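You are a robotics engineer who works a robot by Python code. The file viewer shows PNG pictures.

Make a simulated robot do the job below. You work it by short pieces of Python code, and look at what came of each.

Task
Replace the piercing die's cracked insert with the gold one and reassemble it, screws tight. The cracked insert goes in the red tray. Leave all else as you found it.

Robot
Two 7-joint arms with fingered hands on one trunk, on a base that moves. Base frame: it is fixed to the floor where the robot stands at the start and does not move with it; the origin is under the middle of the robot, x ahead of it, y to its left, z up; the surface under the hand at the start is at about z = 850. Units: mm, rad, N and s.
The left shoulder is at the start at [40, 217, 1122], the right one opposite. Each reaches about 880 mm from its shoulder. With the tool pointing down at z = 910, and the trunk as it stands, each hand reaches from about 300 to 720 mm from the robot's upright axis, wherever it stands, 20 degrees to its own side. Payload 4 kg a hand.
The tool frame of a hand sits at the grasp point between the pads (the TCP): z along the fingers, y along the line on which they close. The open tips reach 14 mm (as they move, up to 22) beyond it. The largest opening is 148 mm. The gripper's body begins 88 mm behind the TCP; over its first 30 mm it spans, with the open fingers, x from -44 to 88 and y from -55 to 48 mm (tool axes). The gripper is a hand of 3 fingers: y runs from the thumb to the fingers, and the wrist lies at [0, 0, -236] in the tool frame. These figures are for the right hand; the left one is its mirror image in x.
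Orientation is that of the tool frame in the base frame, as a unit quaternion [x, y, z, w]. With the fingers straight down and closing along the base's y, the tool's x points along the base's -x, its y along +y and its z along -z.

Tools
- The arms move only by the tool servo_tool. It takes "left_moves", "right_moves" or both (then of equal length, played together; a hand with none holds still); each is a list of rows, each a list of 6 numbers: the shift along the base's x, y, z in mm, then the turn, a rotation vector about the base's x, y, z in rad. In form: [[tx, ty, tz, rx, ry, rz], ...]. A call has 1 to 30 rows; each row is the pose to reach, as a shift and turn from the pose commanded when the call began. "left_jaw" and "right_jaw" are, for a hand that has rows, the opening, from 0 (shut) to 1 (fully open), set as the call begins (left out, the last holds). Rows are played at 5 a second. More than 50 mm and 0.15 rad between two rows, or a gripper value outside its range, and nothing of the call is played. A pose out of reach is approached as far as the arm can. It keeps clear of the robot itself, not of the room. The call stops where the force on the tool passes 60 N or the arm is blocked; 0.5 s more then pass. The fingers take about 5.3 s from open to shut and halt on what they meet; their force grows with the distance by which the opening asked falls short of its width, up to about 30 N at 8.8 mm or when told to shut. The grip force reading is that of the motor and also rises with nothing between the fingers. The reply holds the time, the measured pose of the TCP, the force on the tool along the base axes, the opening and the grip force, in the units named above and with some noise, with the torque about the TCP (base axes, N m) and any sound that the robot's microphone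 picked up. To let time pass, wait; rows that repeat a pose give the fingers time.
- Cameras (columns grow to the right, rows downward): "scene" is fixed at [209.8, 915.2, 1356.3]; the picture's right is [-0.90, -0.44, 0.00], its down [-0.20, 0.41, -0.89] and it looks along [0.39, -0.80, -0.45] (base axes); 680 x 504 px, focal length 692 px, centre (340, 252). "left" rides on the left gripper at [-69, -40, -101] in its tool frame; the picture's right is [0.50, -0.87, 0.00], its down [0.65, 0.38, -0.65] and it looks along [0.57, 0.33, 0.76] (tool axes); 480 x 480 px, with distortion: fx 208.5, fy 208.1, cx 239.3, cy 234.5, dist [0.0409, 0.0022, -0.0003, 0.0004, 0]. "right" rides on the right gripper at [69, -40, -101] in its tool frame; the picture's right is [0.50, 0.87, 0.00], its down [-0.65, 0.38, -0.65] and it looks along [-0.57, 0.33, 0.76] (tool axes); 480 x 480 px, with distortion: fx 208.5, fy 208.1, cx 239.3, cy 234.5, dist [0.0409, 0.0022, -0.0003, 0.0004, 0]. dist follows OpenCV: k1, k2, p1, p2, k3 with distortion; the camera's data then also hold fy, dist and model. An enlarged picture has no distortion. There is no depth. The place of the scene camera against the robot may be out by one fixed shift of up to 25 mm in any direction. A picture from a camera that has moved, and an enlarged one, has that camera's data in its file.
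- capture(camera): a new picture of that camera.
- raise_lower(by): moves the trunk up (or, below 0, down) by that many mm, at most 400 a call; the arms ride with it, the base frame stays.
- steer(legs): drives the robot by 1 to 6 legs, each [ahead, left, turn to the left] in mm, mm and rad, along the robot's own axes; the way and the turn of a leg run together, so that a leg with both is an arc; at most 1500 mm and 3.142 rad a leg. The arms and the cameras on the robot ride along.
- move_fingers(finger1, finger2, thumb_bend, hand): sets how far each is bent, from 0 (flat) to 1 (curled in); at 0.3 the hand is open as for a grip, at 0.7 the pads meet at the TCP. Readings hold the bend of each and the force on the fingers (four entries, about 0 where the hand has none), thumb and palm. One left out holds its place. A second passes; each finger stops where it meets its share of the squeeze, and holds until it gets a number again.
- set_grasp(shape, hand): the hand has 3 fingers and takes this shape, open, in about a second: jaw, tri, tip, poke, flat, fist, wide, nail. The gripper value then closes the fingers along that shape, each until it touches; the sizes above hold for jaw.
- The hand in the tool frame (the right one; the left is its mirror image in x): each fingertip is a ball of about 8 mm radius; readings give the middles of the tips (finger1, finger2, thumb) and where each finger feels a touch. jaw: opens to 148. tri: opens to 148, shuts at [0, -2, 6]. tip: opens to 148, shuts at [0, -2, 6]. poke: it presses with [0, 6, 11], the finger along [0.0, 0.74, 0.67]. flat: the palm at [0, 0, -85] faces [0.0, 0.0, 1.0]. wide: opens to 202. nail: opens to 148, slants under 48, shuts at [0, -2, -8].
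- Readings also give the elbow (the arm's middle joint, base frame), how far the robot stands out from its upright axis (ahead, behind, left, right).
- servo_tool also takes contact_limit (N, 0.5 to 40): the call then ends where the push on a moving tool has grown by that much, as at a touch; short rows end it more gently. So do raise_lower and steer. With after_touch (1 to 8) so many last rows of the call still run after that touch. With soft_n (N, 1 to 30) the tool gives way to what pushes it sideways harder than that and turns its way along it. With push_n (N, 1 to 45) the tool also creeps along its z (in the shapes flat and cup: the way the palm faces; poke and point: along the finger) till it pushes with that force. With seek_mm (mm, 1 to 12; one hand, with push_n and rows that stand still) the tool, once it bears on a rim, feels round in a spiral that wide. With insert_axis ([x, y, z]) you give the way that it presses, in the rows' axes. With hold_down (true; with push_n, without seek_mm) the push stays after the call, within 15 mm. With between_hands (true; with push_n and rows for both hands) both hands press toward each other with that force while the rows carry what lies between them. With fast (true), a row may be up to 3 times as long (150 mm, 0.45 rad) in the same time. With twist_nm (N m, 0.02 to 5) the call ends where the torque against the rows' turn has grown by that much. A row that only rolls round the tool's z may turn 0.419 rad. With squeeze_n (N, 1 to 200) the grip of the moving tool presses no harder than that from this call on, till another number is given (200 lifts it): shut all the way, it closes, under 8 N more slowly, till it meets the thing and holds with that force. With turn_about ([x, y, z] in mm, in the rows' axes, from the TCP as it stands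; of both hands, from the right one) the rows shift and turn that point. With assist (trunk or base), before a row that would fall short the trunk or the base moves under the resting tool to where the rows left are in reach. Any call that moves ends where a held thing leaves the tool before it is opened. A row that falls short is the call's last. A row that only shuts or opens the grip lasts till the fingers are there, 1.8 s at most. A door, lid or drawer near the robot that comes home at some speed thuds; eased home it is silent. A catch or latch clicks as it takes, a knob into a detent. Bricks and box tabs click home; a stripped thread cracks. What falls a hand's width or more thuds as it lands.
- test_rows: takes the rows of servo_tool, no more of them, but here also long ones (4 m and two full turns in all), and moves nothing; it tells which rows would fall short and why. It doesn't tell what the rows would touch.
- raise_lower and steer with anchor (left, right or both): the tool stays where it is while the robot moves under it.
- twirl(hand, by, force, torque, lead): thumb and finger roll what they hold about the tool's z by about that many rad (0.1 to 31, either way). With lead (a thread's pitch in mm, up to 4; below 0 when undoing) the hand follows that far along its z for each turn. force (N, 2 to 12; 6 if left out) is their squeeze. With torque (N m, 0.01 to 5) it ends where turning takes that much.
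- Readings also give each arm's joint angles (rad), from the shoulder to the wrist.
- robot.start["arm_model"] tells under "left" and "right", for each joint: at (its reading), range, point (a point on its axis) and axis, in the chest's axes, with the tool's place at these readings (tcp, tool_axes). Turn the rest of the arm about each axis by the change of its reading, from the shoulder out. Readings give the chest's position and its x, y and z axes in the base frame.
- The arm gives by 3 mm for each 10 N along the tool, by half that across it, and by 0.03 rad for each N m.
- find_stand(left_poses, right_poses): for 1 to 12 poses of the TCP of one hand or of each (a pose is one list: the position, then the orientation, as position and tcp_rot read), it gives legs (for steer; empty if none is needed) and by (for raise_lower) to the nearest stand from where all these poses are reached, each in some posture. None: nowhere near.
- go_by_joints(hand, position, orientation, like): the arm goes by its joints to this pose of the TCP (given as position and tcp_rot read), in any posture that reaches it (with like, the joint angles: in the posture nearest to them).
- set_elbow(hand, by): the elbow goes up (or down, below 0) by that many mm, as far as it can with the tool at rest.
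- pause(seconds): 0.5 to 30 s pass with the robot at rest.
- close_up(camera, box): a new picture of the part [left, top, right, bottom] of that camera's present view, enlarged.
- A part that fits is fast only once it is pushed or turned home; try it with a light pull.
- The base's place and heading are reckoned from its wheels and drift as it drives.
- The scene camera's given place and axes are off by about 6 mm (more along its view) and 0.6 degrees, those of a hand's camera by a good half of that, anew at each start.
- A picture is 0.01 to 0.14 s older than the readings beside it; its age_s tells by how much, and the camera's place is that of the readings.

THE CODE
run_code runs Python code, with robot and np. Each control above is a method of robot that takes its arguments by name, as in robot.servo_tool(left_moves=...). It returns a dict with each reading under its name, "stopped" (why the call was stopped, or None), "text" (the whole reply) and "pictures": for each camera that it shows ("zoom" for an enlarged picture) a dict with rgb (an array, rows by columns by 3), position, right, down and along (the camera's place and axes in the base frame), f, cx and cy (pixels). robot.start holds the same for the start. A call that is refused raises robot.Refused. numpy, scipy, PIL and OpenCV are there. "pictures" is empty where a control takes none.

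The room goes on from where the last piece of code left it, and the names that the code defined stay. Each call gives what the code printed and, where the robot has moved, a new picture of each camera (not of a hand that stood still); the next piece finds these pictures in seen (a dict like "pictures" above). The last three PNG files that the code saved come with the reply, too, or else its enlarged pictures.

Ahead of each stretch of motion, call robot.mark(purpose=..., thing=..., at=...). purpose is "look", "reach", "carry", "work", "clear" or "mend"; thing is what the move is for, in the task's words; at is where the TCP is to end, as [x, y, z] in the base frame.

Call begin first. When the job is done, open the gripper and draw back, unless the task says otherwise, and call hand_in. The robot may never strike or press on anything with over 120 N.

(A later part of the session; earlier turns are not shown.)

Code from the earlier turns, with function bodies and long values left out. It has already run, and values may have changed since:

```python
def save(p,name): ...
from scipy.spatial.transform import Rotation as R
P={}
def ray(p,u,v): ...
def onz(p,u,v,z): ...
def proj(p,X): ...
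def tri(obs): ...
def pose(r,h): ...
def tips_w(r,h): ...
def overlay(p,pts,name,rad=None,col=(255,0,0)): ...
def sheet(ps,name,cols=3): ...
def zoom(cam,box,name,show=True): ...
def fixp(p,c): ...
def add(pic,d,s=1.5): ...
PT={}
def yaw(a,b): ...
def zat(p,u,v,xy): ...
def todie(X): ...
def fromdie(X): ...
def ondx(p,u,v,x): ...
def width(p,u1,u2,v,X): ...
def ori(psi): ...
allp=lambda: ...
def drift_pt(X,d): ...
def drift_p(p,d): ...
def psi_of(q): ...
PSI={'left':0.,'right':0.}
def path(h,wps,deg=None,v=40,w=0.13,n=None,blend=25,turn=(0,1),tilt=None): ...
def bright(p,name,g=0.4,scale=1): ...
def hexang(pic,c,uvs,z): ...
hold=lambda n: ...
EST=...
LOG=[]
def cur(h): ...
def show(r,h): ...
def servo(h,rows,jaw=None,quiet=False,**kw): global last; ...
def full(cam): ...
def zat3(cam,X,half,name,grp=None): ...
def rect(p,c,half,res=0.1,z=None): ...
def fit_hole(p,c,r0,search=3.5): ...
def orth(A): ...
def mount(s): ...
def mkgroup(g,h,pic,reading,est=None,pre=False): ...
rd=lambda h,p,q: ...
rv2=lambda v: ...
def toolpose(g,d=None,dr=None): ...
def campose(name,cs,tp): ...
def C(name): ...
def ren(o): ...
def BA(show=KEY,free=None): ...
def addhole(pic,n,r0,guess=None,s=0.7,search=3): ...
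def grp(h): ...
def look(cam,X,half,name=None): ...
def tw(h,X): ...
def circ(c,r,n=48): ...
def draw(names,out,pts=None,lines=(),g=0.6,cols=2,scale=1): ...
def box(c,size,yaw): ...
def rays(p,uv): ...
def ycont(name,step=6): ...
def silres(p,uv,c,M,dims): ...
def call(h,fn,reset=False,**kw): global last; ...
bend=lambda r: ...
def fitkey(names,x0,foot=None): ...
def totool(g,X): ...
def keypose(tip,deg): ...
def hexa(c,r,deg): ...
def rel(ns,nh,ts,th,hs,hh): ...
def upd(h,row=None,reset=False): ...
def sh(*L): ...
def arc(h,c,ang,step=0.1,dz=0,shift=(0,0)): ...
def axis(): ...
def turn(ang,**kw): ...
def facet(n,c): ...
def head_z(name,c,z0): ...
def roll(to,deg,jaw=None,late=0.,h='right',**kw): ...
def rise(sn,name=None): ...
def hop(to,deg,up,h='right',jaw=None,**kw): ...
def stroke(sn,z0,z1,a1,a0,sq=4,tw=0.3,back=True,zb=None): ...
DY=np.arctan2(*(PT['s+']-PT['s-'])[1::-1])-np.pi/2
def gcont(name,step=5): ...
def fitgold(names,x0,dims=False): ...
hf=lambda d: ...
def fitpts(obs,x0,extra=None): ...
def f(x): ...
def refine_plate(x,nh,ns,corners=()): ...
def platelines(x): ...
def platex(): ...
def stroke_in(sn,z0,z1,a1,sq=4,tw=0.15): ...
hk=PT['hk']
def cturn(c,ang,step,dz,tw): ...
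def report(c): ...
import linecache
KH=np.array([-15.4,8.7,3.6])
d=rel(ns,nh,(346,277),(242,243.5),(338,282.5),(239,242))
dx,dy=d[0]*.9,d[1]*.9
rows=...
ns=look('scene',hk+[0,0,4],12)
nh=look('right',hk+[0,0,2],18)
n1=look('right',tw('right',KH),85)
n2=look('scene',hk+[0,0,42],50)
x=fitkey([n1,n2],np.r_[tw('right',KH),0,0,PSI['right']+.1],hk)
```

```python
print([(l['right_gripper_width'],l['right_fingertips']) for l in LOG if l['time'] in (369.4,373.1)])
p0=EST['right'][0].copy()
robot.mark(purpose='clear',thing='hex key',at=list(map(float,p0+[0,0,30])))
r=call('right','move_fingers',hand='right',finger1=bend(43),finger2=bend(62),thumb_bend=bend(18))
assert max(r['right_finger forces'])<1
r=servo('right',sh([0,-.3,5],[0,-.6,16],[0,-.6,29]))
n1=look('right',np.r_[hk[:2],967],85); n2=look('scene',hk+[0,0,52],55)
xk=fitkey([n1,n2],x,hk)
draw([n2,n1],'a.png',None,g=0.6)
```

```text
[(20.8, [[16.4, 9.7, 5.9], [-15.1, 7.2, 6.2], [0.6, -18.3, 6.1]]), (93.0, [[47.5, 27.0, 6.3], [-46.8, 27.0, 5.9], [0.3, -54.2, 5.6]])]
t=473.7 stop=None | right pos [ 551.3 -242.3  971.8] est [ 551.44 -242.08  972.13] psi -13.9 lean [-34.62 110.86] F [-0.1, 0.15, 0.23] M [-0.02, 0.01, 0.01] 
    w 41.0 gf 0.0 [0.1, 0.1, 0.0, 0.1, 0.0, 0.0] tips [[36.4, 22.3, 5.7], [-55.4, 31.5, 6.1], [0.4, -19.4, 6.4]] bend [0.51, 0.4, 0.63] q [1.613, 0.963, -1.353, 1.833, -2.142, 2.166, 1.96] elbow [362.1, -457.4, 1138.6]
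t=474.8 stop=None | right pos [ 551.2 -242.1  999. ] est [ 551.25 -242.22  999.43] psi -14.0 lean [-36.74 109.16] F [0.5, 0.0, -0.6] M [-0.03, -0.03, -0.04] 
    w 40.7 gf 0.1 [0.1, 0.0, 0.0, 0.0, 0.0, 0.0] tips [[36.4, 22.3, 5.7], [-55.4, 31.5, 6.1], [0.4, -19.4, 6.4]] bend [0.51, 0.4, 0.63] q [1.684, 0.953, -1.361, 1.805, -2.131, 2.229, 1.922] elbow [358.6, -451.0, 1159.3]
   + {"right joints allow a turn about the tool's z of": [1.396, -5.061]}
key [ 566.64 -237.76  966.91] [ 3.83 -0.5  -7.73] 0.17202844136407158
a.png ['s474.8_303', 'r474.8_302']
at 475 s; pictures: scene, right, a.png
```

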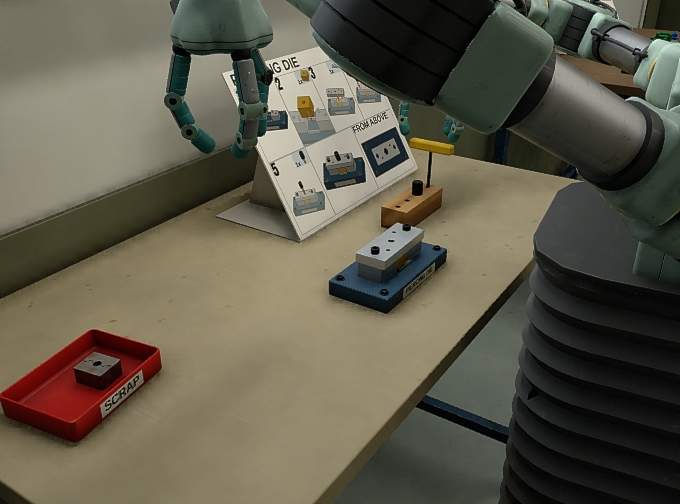

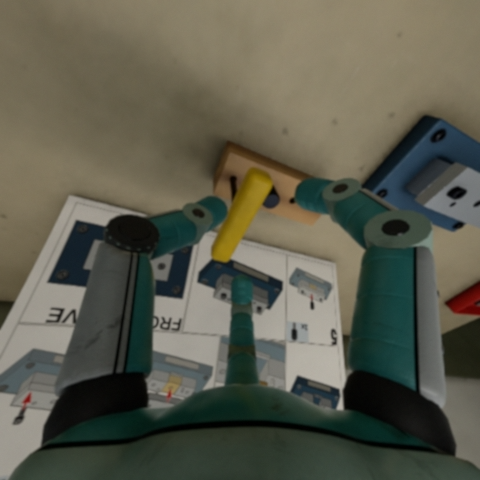

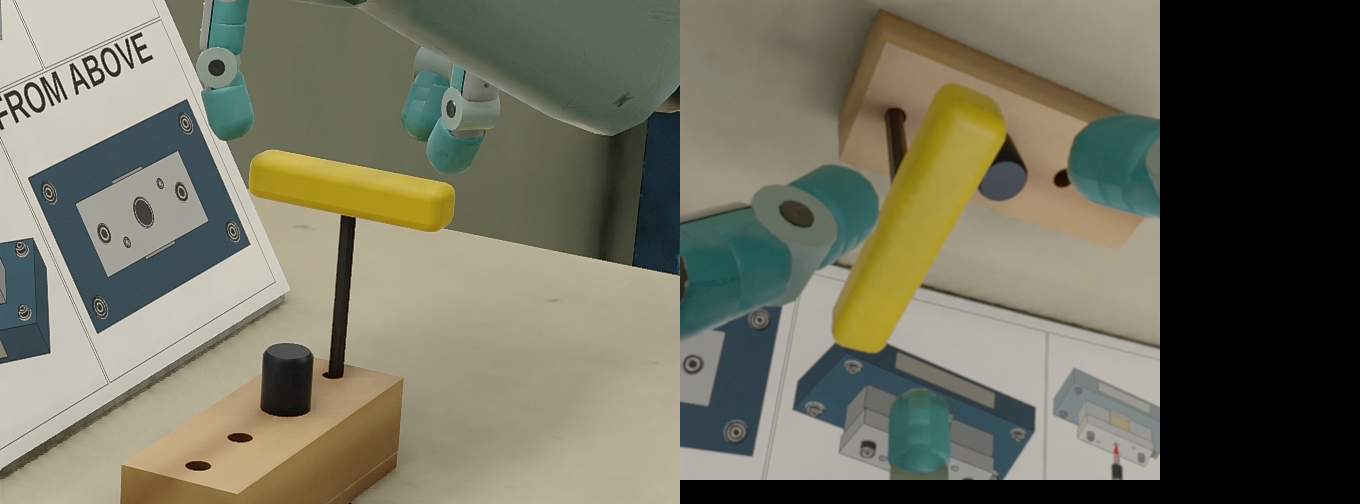

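```python
pt,e=tri([(C(n2),288,352),(C(n1),324,179.5)]); print(pt,e)
h3=PT['h3']; TL2=R.from_euler('z',DY).apply([-0.04,0,0])
robot.mark(purpose='reach',thing='punch',at=[574.3,-192.6,910])
p0=EST['right'][0].copy()
rows=path('right',[p0+[4,12,6],[576.5,-176,1004],[575,-188.5,936]],-68,tilt=TL2,blend=[6,20],turn=(0,0.55),n=16)
r=servo('right',rows,jaw=29)
n1=look('right',np.r_[h3[:2],912],30); n2=look('scene',h3+[0,0,52],55); n3=look('right',np.r_[hk[:2],967],110); n4=look('scene',h3+[0,0,26],22)
draw([n2,n1,n4,n3],'a.png',None,g=0.6)
```

```text
[ 572.94 -192.59  913.2 ] [0.5, 0.5]
t=478.4 stop=None | right pos [ 575.1 -188.5  936.8] est [ 575.07 -188.5   936.57] psi -68.1 lean [ -2.46 -39.34] F [0.0, 0.4, -0.4] M [0.04, 0.03, -0.04] 
    w 28.3 gf 0.0 [0.1, 0.1, 0.0, 0.1, 0.0, 0.0] tips [[18.4, 11.3, 6.0], [-19.1, 10.8, 6.1], [0.5, -21.4, 6.5]] bend [0.62, 0.62, 0.62] q [1.503, 0.754, -1.302, 1.831, -2.433, 2.314, 2.972] elbow [412.6, -402.4, 1113.1]
   + {"right joints allow a turn about the tool's z of": [0.349, -6.283]}
a.png ['s478.4_305', 'r478.4_304', 's478.4_307', 'r478.4_306']
at 478 s; pictures: scene, right, a.png
```

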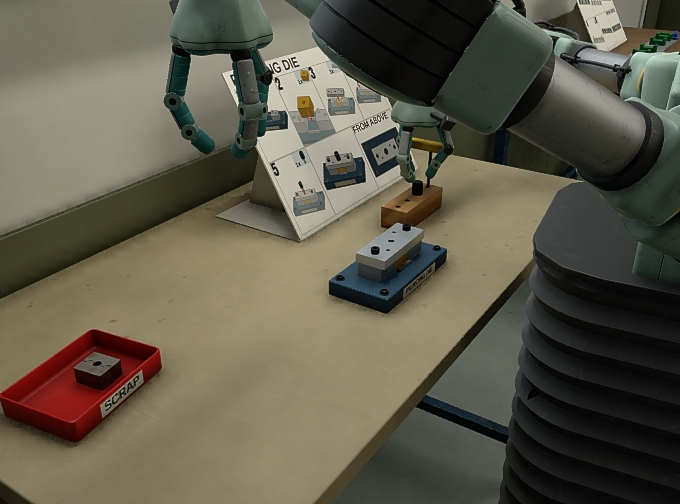

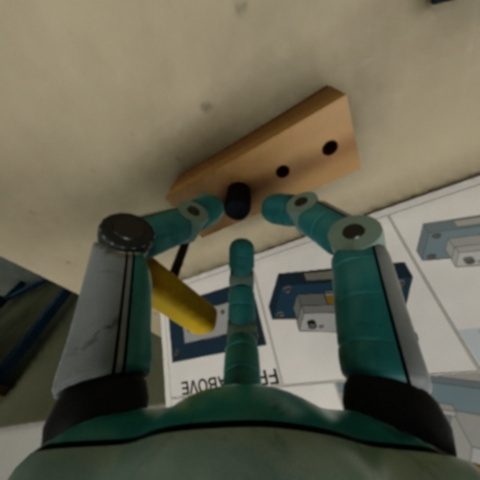

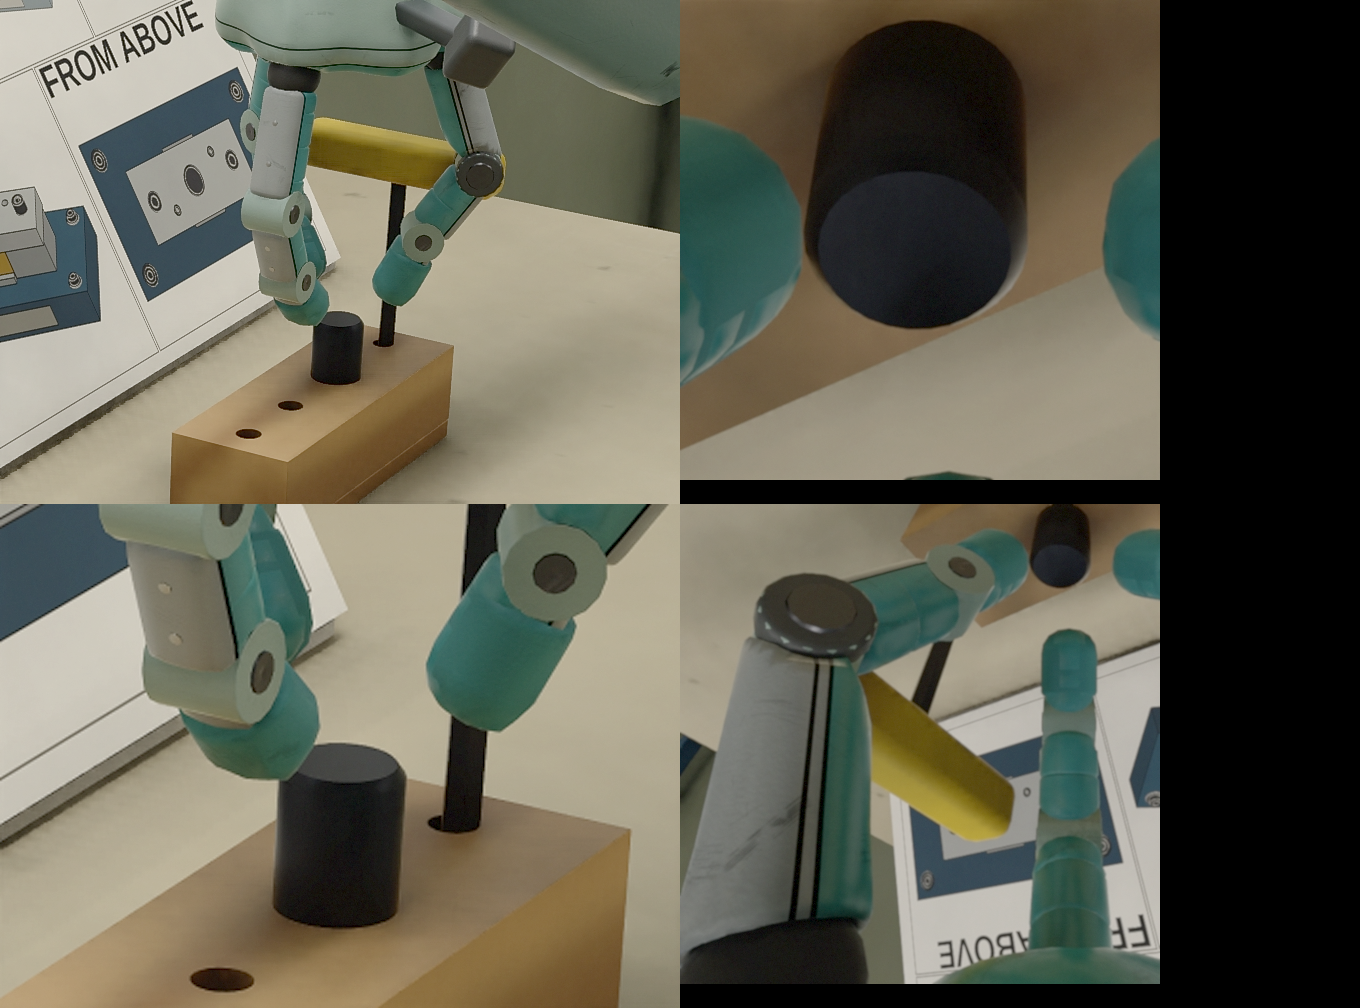

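```python
pt,e=tri([(C(n4),342,258.5),(C(n1),235,249)]); print(pt,e)
c6=tw('right',[0,0,6]); d=np.r_[pt[:2],pt[2]-9.3]-c6; print(c6,d)
assert np.linalg.norm(d[:2])<6 and -30<d[2]<-22
robot.mark(purpose='reach',thing='punch',at=list(map(float,EST['right'][0]+d)))
r=servo('right',sh(d*[.5,.4,.1],d*[.9,.7,.33],d*[1,.85,.62],d*[1,.95,.87],d*[1,.95,1]),contact_limit=5)
assert not r['stopped']
r=servo('right',hold(2),jaw=0,squeeze_n=12)
n1=look('right',np.r_[h3[:2],905],50); n2=look('scene',h3+[0,0,52],55); n3=look('right',np.r_[hk[:2],967],110); n4=look('scene',h3+[0,0,26],22)
draw([n2,n1,n4,n3],'a.png',None,g=0.6)
```

```text
[ 573.28 -192.29  914.06] [0.0, 0.0]
[ 575.29 -189.04  930.23] [ -2.01  -3.26 -25.47]
t=480.1 stop=None | right pos [ 573.6 -191.   908.9] est [ 573.49 -191.12  909.34] psi -68.1 lean [ -4.14 -38.25] F [-0.7, 0.0, -0.8] M [-0.01, 0.02, -0.02] 
    w 28.3 gf 0.1 [0.0, 0.1, 0.1, 0.0, 0.0, 0.0] tips [[18.4, 11.3, 6.0], [-19.1, 10.8, 6.1], [0.5, -21.4, 6.5]] bend [0.62, 0.62, 0.62] q [1.435, 0.768, -1.295, 1.852, -2.456, 2.267, 3.0] elbow [410.8, -406.2, 1096.5]
   + {"right joints allow a turn about the tool's z of": [0.349, -6.283]}
t=481.4 stop=None | right pos [ 573.6 -190.9  908.5] est [ 573.54 -191.02  908.95] psi -68.1 lean [ -4.14 -38.25] F [0.26, -0.12, 0.2] M [-0.03, -0.03, 0.02] 
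    w 15.4 gf 8.5 [7.6, 8.0, 0.1, 0.0, 7.4, 0.1] tips [[12.8, 6.7, 6.5], [-13.8, 7.8, 5.6], [0.3, -15.1, 5.5]] bend [0.66, 0.66, 0.66] q [1.435, 0.768, -1.295, 1.852, -2.456, 2.265, 3.0] elbow [411.7, -407.4, 1090.9]
   + {'right_touch': [[8.2, 4.0, 6.7], [-9.5, 5.5, 5.8], [-1.2, -9.9, 6.5]], "right joints allow a turn about the tool's z of": [0.349, -6.283]}
a.png ['s481.4_309', 'r481.4_308', 's481.4_311', 'r481.4_310']
at 481 s; pictures: scene, right, a.png
```

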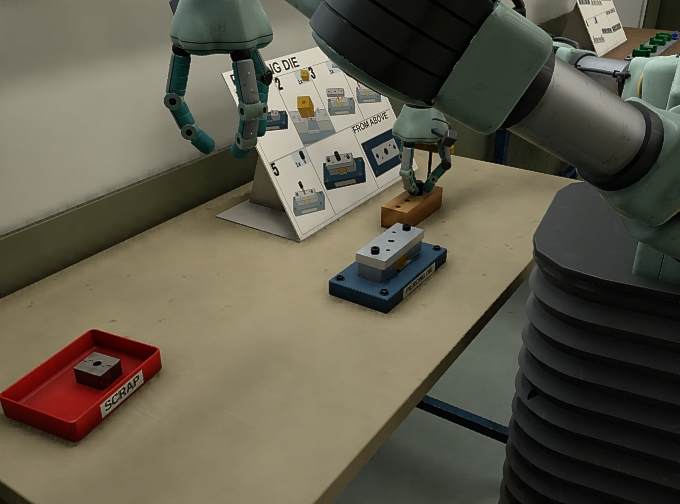

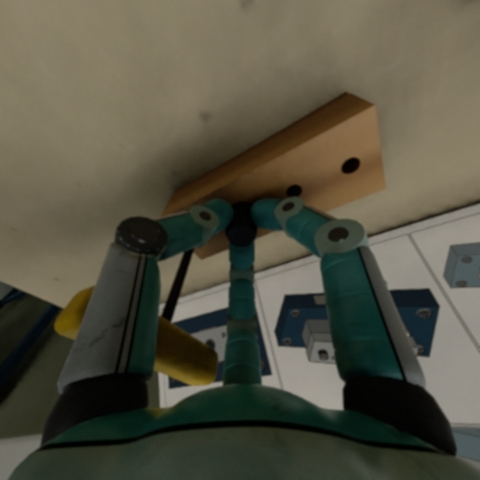

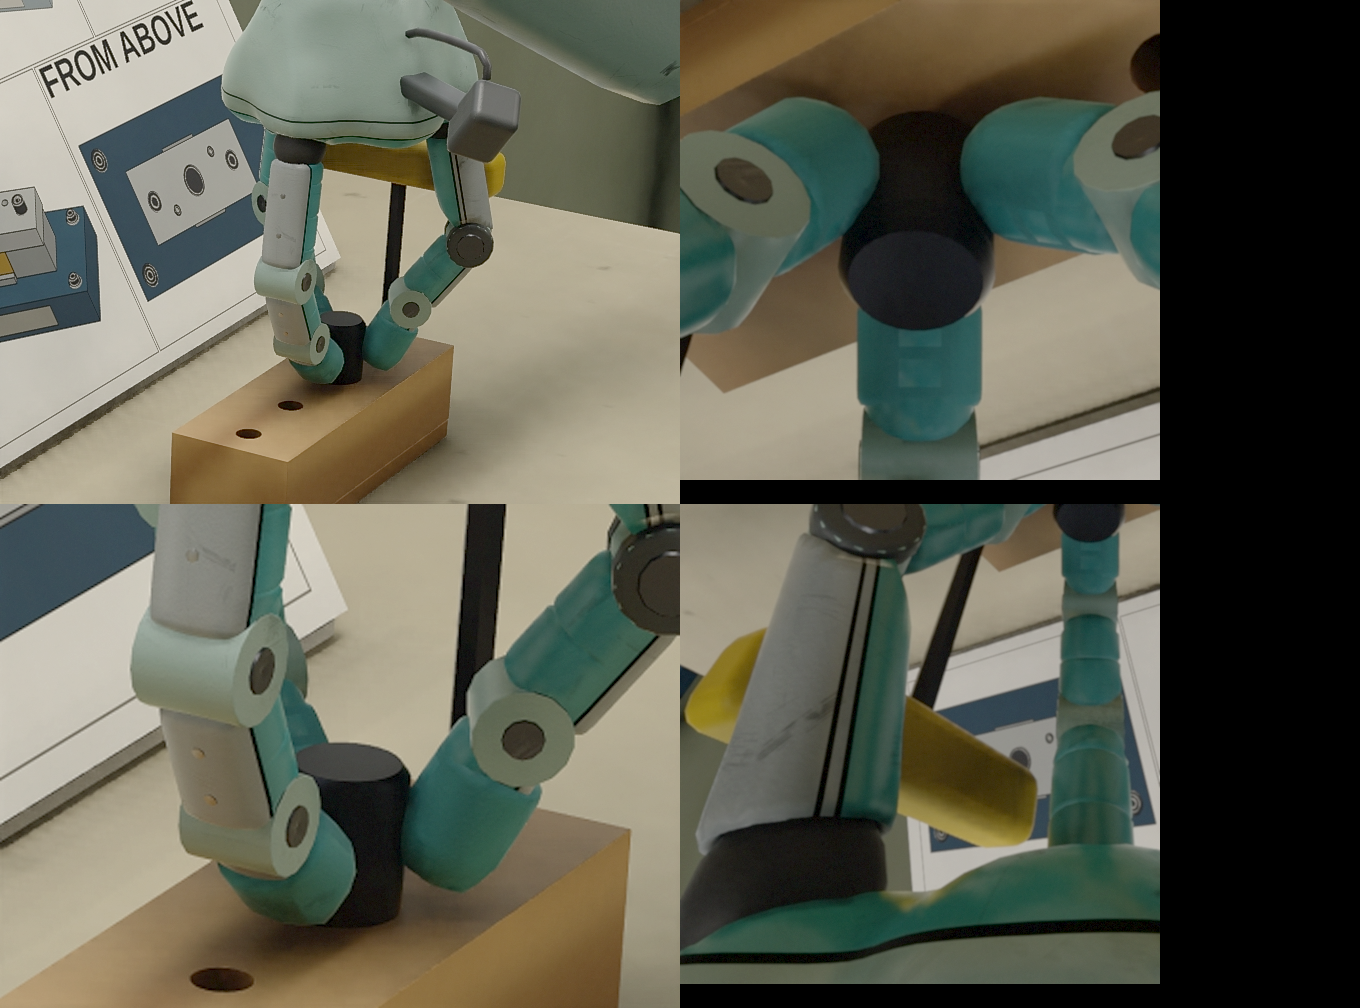

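```python
ph=PT['ph']
robot.mark(purpose='carry',thing='punch back into the die',at=[526.9,50.6,932])
r=servo('right',sh([0,0.2,3],[0,0.5,8],[0.1,0.9,14],[0.1,1.3,20],[0.2,1.8,26]),contact_limit=10)
assert not r['stopped'] and r['right_finger_force']>5
p0=EST['right'][0].copy(); TL3=R.from_euler('z',DY+np.radians(60)).apply([-0.03,0,0])
rows=path('right',[p0+[1,10,14],[562,-110,976],[ph[0]+1,ph[1]-2,976],[ph[0],ph[1]-1.5,959]],-8,tilt=TL3,blend=[8,30,14],turn=(0.2,0.85),n=17)
r=servo('right',rows)
ns=look('scene',ph+[0,0,24],24); nh=look('right',ph+[0,0,10],30); n2=look('scene',ph+[0,0,4],12); n4=look('left',ph+[0,0,20],22)
draw([ns,nh,n2,n4],'a.png',None,g=0.55)
```

```text
t=483.0 stop=None | right pos [ 572.4 -191.5  937.8] est [ 572.67 -191.04  937.23] psi -68.1 lean [ -4.14 -38.25] F [-0.8, -0.4, -0.1] M [0.02, -0.02, -0.02] 
    w 15.7 gf 12.2 [10.1, 11.0, 0.0, 0.0, 10.2, 0.0] tips [[12.8, 6.7, 6.5], [-13.8, 7.8, 5.6], [-0.2, -14.2, 4.6]] bend [0.67, 0.66, 0.65] q [1.501, 0.763, -1.3, 1.841, -2.431, 2.314, 2.974] elbow [410.1, -405.5, 1110.9]
   + {'right_touch': [[8.8, 4.6, 5.9], [-8.7, 4.4, 5.7], [-0.8, -10.3, 5.3]], "right joints allow a turn about the tool's z of": [0.349, -6.283]}
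t=487.5 stop=None | right pos [525.5  50.7 957.5] est [525.61  50.56 957.63] psi -8.1 lean [ 23.09 -13.68] F [0.8, 0.0, -0.9] M [-0.01, 0.01, 0.0] 
    w 15.7 gf 12.5 [9.8, 11.3, 0.0, 0.1, 10.7, 0.0] tips [[13.2, 8.7, 6.1], [-13.8, 7.8, 5.6], [-0.2, -14.2, 4.6]] bend [0.67, 0.66, 0.65] q [1.595, 0.204, -1.363, 1.791, -2.325, 2.238, 2.499] elbow [491.4, -220.3, 1137.5]
   + {'right_touch': [[7.6, 5.1, 6.0], [-9.3, 5.3, 6.1], [-1.4, -9.9, 4.9]], "right joints allow a turn about the tool's z of": [0.873, -5.585]}
a.png ['s487.5_312', 'r487.5_313', 's487.5_314', 'l487.5_315']
at 488 s; pictures: scene, right, a.png
```

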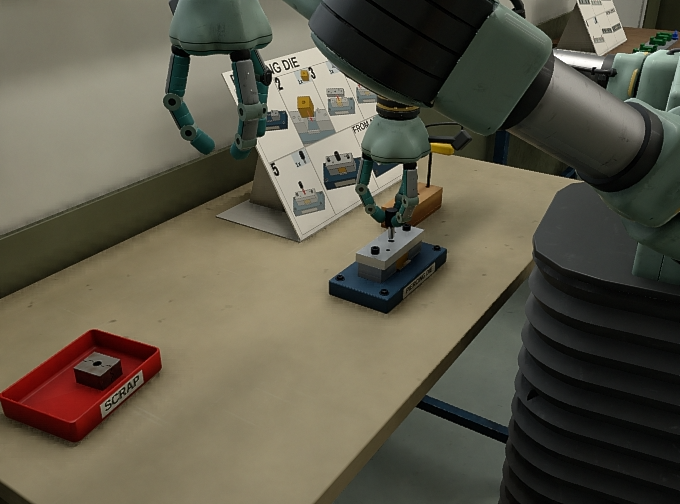

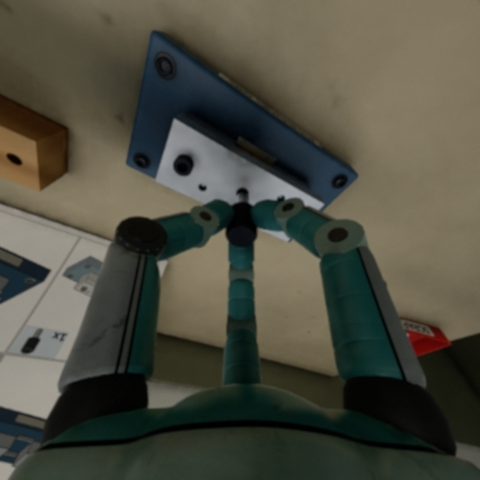

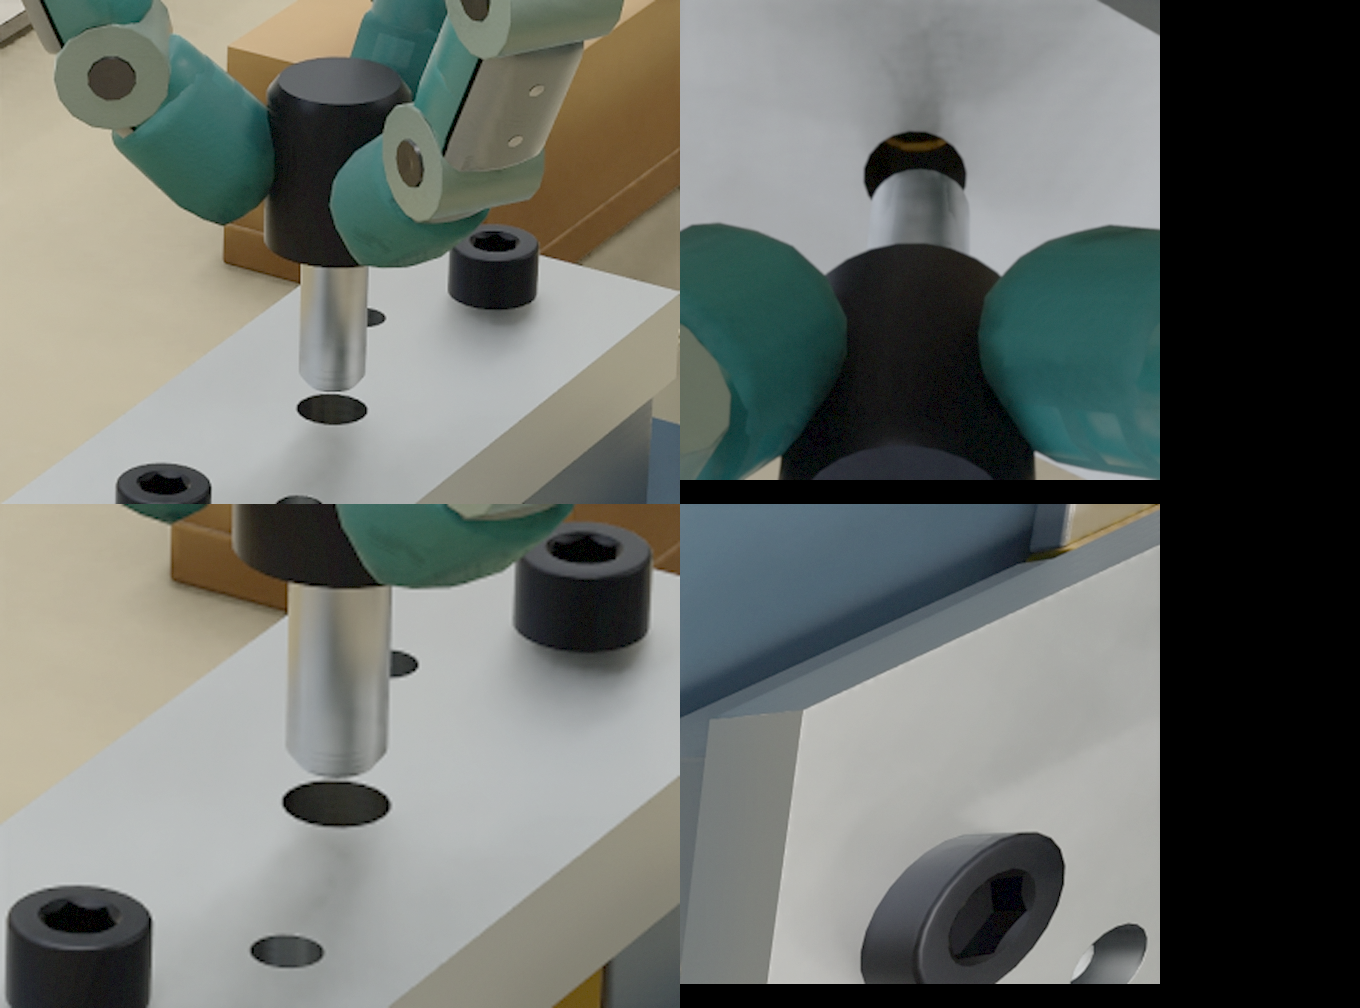

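```python
d=rel(n2,nh,(337,243),(240.5,210),(336.5,299.5),(235.5,174))
n5=look('right',tw('right',[0,0,8]),36)
ring,_=tri([(C(n2),337,243),(C(nh),240.5,210)])
th=np.linspace(0,2*np.pi,60); U=np.c_[np.cos(th),np.sin(th),0*th]
L=[ring+4.7*U, ring+[0,0,19.5]+10*U, ring+[0,0,43]+8.3*U]
draw([ns,nh,n2,n5],'a.png',None,L,g=0.5)
```

```text
tip [526.68  50.75 918.3 ] [0.4, 0.4] hole [526.68  50.13 912.16] [0.5, 0.5] hole-tip [-0.   -0.62 -6.15]
a.png ['s487.5_312', 'r487.5_313', 's487.5_314', 'r487.5_316']
at 488 s; pictures: a.png
```

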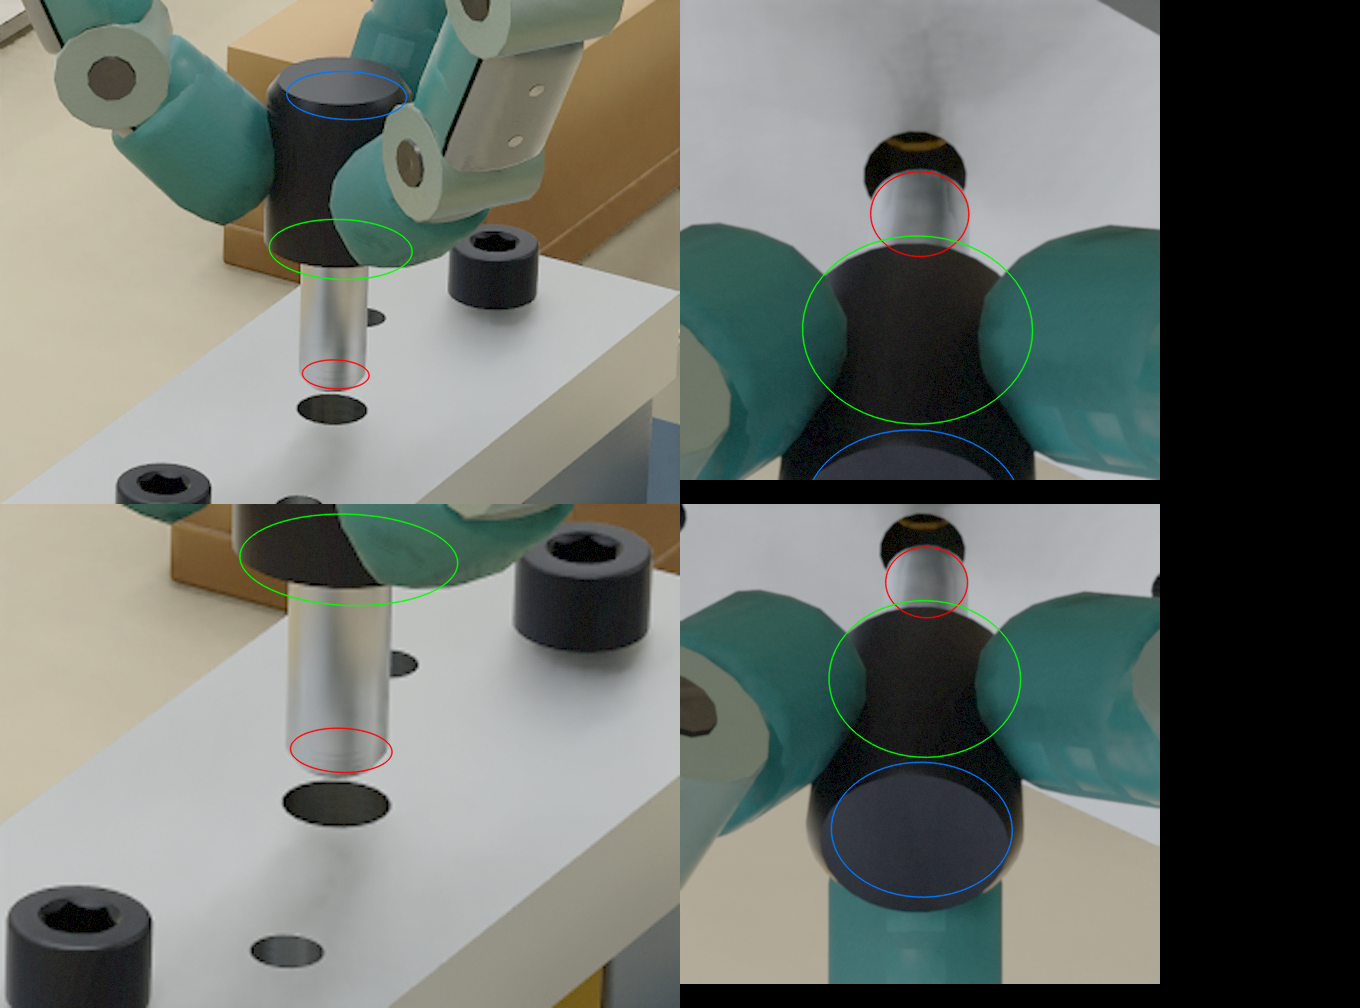

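```python
top,e=tri([(C(ns),339.5,80.5),(C(n5),236,339)]); a=(top-ring); print(top,e,a); a/=np.linalg.norm(a)
tv=np.cross(a,[0,0,1])*0.7; print(tv)
assert np.linalg.norm(tv)<0.04
o=EST['right'][0]-ring; sft=rv2(tv)@o-o+np.array([0.1,-0.45,0]); print(sft)
robot.mark(purpose='carry',thing='punch back into the die',at=list(map(float,EST['right'][0]+sft+[0,0,-26])))
rows=[list(sft*u+[0,0,z])+list(tv*u) for u,z in [(.7,-.7),(1,-1.8),(1,-3),(1,-4.2),(1,-5.5),(1,-7),(1,-9)]]
r=servo('right',rows)
ns=look('scene',ph+[0,0,24],24); nh=look('right',ph+[0,0,10],30)
draw([ns,nh],'a.png',None,g=0.55)
```

```text
[527.5   50.43 962.8 ] [0.5, 0.5] [ 0.82 -0.32 44.5 ]
[-0.01 -0.01  0.  ]
[-0.41 -0.25 -0.02]
t=489.4 stop=None | right pos [527.5  49.4 949.1] est [527.04  49.58 949.  ] psi -8.0 lean [ 36.65 -20.62] F [-2.4, 1.6, 0.9] M [0.04, 0.05, -0.02] 
    w 15.8 gf 11.9 [11.8, 10.8, 0.0, 0.0, 10.7, 0.0] tips [[13.1, 7.0, 5.0], [-13.8, 7.8, 5.6], [-0.2, -14.2, 4.6]] bend [0.67, 0.66, 0.65] q [1.585, 0.208, -1.379, 1.808, -2.347, 2.225, 2.512] elbow [490.9, -221.7, 1134.4]
   + {'right_touch': [[8.6, 4.2, 6.3], [-8.4, 5.9, 6.4], [-1.7, -9.1, 5.3]], "right joints allow a turn about the tool's z of": [0.873, -5.76]}
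a.png ['s489.4_317', 'r489.4_318']
at 489 s; pictures: scene, right, a.png
```

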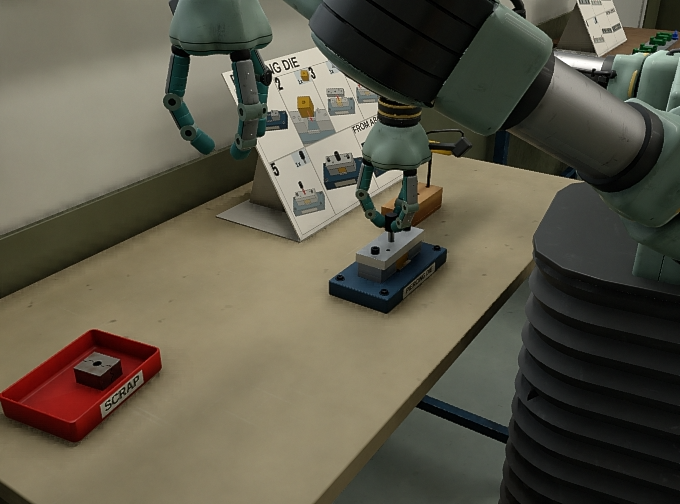

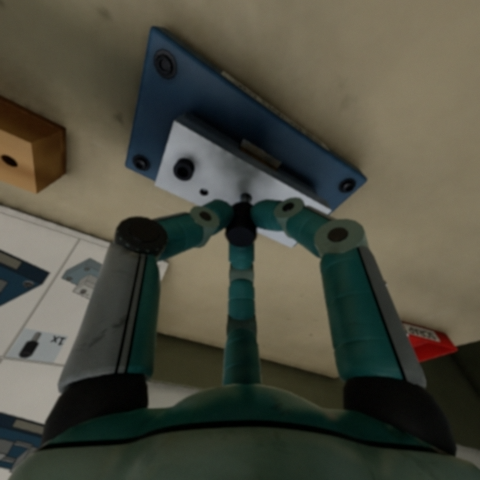

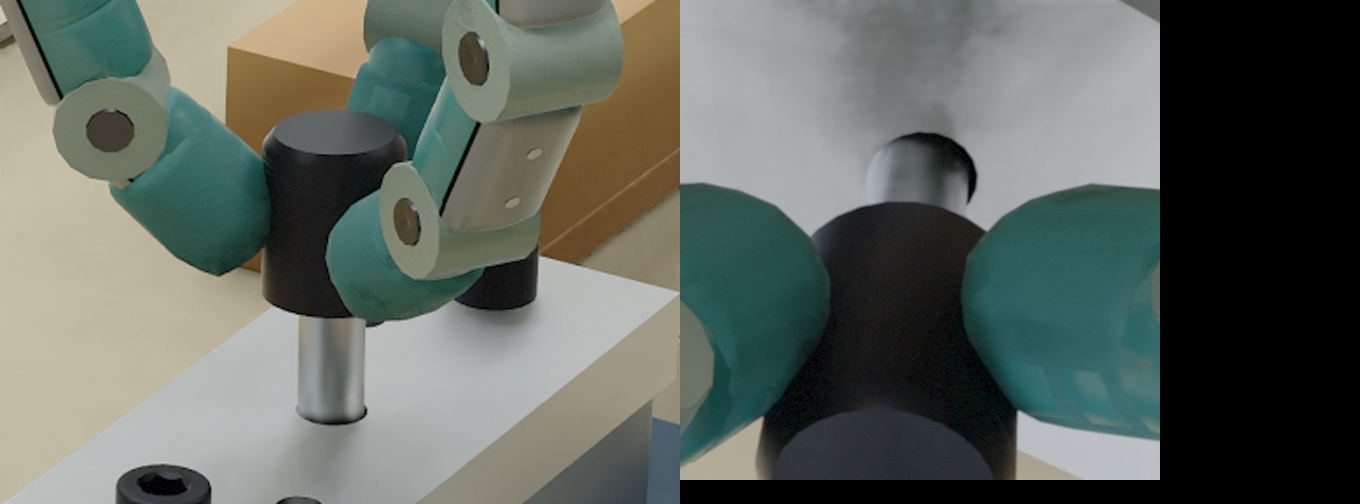

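```python
r=servo('right',sh([-0.9,0.6,-1.5],[-1.3,0.8,-4.5],[-1.3,0.8,-8],[-1.3,0.8,-11],[-1.3,0.8,-13.5],[-1.3,0.8,-15.5],[-1.3,0.8,-17],[-1.3,0.8,-18.2]),contact_limit=8)
ns=look('scene',ph+[0,0,14],20); nh=look('right',ph+[0,0,10],40)
L=[ph+10*U, ph+[0,0,23.3]+8.3*U]
draw([ns,nh],'a.png',None,g=0.55); draw([ns,nh],'b.png',None,L,g=0.55)
```

```text
t=491.3 stop=None | right pos [524.8  49.9 931.9] est [525.3   50.15 931.32] psi -8.0 lean [ 40.64 -20.9 ] F [1.4, 1.7, 0.2] M [0.0, -0.03, 0.0] 
    w 15.8 gf 12.0 [10.6, 11.9, 0.0, 0.0, 10.2, 0.0] tips [[13.1, 7.0, 5.0], [-13.8, 7.8, 5.6], [-0.2, -14.2, 4.6]] bend [0.67, 0.66, 0.65] q [1.55, 0.209, -1.393, 1.826, -2.372, 2.206, 2.536] elbow [491.3, -220.5, 1119.7]
   + {'right_touch': [[8.2, 4.5, 6.2], [-9.0, 5.8, 6.7], [-1.2, -10.0, 5.6]], "right joints allow a turn about the tool's z of": [0.873, -5.76]}
a.png ['s491.3_319', 'r491.3_320']
b.png ['s491.3_319', 'r491.3_320']
at 491 s; pictures: scene, right, a.png, b.png
```

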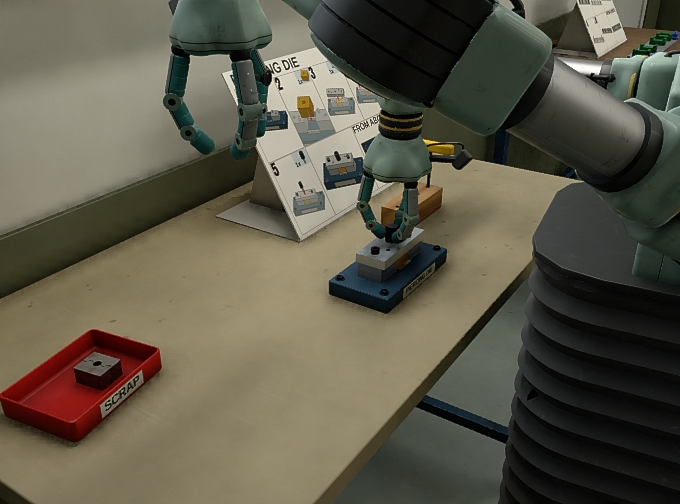

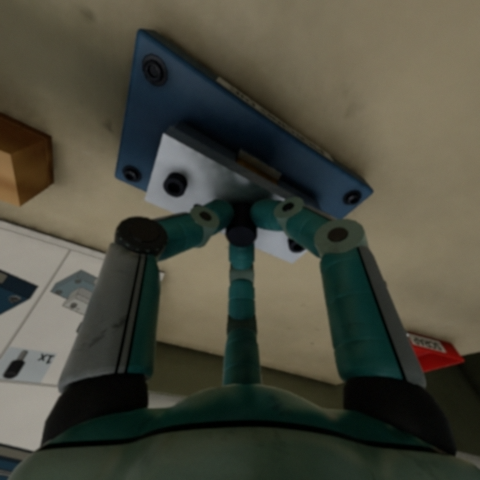

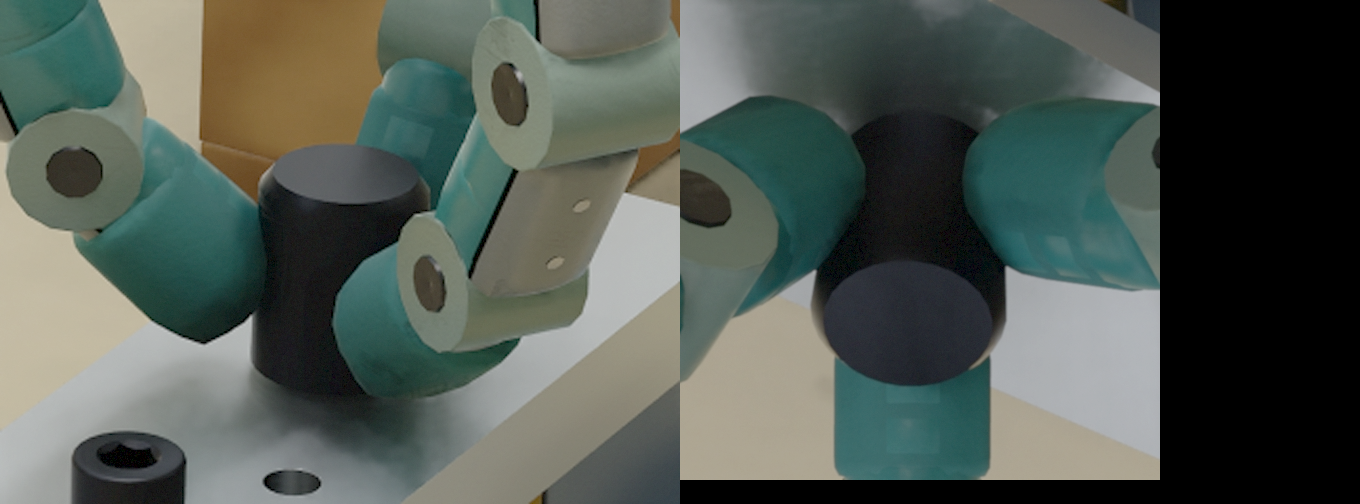

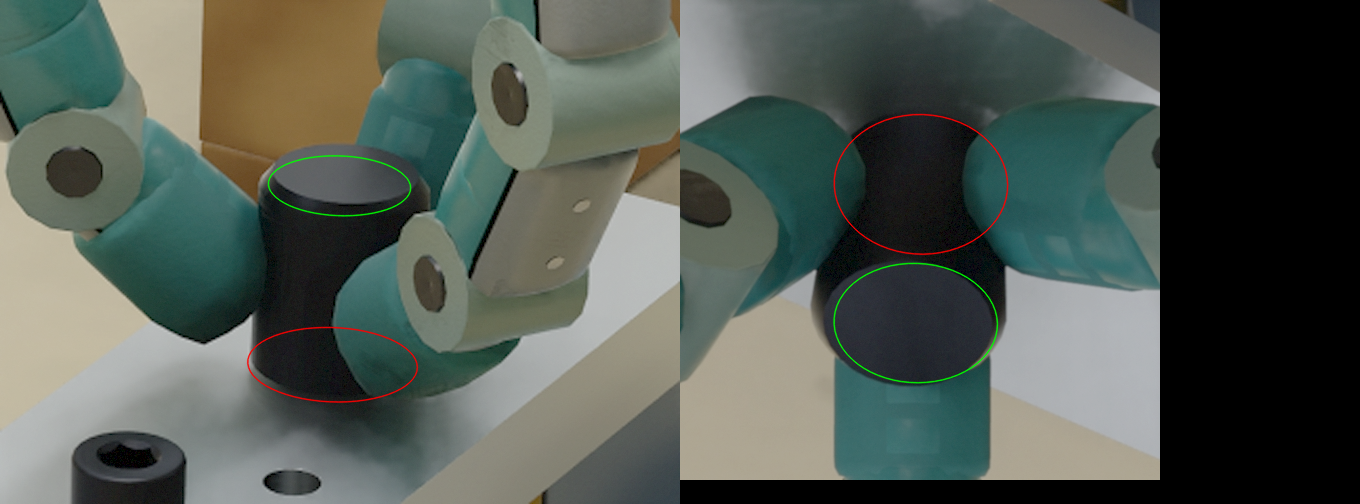

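```python
robot.mark(purpose='work',thing='punch',at=[525.8,50.8,929.5])
r=servo('right',sh([0.4,0.5,-0.8],[0.5,0.7,-1.6],[0.5,0.7,-2.4]),contact_limit=5)
ns=look('scene',ph+[0,0,14],20); nh=look('right',ph+[0,0,10],40)
draw([ns,nh],'b.png',None,L,g=0.55)
print([k for k in list(P)[:40]])
```

```text
t=492.7 stop=stopped in row 3 (right hand): the force on the tool changed by as much as was asked; the commanded pose now lies on the row's line, as far along as the tool got | right pos [525.7  49.7 931.7] est [525.7   49.71 931.67] psi -8.0 lean [ 40.36 -24.89] F [-1.5, -0.4, 2.3] M [0.0, 0.03, 0.0] 
    w 15.9 gf 12.2 [11.3, 11.6, 0.1, 0.1, 11.6, 0.0] tips [[13.1, 7.0, 5.0], [-13.3, 8.2, 6.2], [-0.2, -14.2, 4.6]] bend [0.67, 0.66, 0.65] q [1.55, 0.206, -1.395, 1.819, -2.37, 2.204, 2.532] elbow [491.4, -221.3, 1118.6]
   + {'right_touch': [[8.6, 3.4, 5.8], [-9.4, 5.0, 5.9], [-0.8, -10.0, 4.8]], "right joints allow a turn about the tool's z of": [0.873, -5.76], 'stopped in row 3 (right hand)': "the force on the tool changed by as much as was asked; the commanded pose now lies on the row's line, as far along as the tool got"}
b.png ['s492.7_321', 'r492.7_322']
['s_die0', 'r_die0', 'r_blk0', 's_blk0', 's_gold0', 'l_die0', 'l_tray0', 's_top0', 's_lf1', 's_lf2', 's_rf', 'right_tip0', 'right_tip1', 'right_tip2', 'left_tip0', 'left_tip1', 'left_tip2', 's_key0', 's_ins0', 's_tray0', 's0', 'r0', 'l0', 'r_die1', 'r_blk1', 'l_die1', 's_lf3', 's_lf4', 's_rf2', 'r_die2', 'r_die2b', 'r_s2', 's_h2', 's_sp', 's_sm', 'l_sp', 'r_die3', 'r_die3b', 'r_pu3', 's_h4']
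at 493 s; pictures: scene, b.png
```

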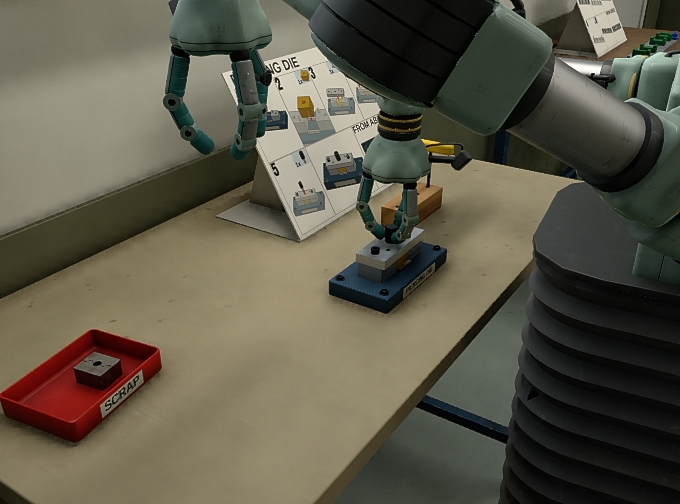

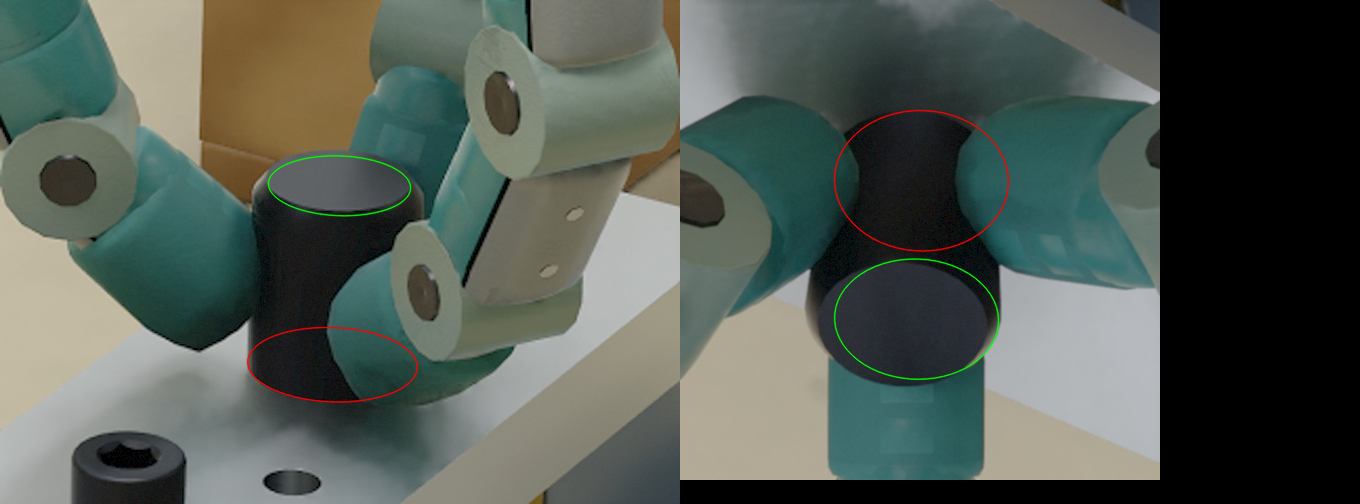

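```python
robot.mark(purpose='clear',thing='punch',at=[505,-30,1075])
r=servo('right',hold(1),jaw=32)
assert max(r['right_finger forces'])<1
p0=EST['right'][0].copy()
rows=path('right',[p0+[0,0,55],[505,-30,1075]],-8,blend=22,n=14)
last=r=robot.servo_tool(right_moves=[list(map(float,x)) for x in rows],left_moves=[[0]*6]*len(rows),right_jaw=1.0,left_jaw=1.0); upd('right',rows[-1]); upd('left'); show(r,'right'); show(r,'left')
print(P['s_die0'].keys(), P['s_die0'].get('box'))
```

```text
t=493.9 stop=None | right pos [526.1  50.6 930.6] est [525.9   50.16 931.13] psi -8.0 lean [ 38.5  -22.75] F [-0.36, 0.08, 1.02] M [0.0, -0.03, -0.01] 
    w 32.1 gf 0.0 [0.0, 0.0, 0.0, 0.0, 0.0, 0.1] tips [[21.0, 11.8, 6.0], [-20.3, 11.5, 5.3], [0.0, -22.4, 6.3]] bend [0.61, 0.62, 0.61] q [1.548, 0.208, -1.395, 1.819, -2.372, 2.203, 2.532] elbow [491.4, -221.3, 1118.6]
   + {"right joints allow a turn about the tool's z of": [0.873, -5.76]}
t=497.7 stop=None | right pos [ 505.   -29.9 1075.8] est [ 505.    -29.92 1075.66] psi -8.1 lean [-0.43 -5.98] F [-1.1, -1.0, -0.6] M [-0.01, 0.01, 0.01] 
    w 147.9 gf 0.1 [0.0, 0.0, 0.0, 0.0, 0.1, 0.0] tips [[71.8, 40.9, 6.3], [-70.8, 41.8, 5.0], [-0.3, -81.8, 5.8]] bend [0.3, 0.3, 0.3] q [1.836, 0.403, -1.283, 1.845, -2.121, 2.389, 2.337] elbow [461.3, -289.2, 1221.7]
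   + {"left joints allow a turn about the tool's z of": [1.222, -5.061], "right joints allow a turn about the tool's z of": [0.873, -5.411]}
t=497.7 stop=None | left pos [ 589.5  356.3 1150. ] est [ 589.53  356.41 1150.5 ] psi 0.0 lean [ 0. -2.] F [-0.4, 0.2, 0.3] M [-0.02, -0.02, 0.0] 
    w 146.5 gf 0.1 [0.0, 0.1, 0.0, 0.0, 0.0, 0.1] tips [[-71.6, 41.2, 6.0], [70.7, 40.9, 5.2], [0.6, -82.4, 6.0]] bend [0.3, 0.3, 0.3] q [2.29, 0.752, -1.906, 1.4, -1.946, 2.311, -1.794] elbow [352.5, 488.5, 1303.9]
   + {"left joints allow a turn about the tool's z of": [1.222, -5.061], "right joints allow a turn about the tool's z of": [0.873, -5.411]}
dict_keys(['position', 'right', 'down', 'along', 'f', 'cx', 'cy', 'age_s', 'rgb']) None
at 498 s; pictures: scene, right, left
```

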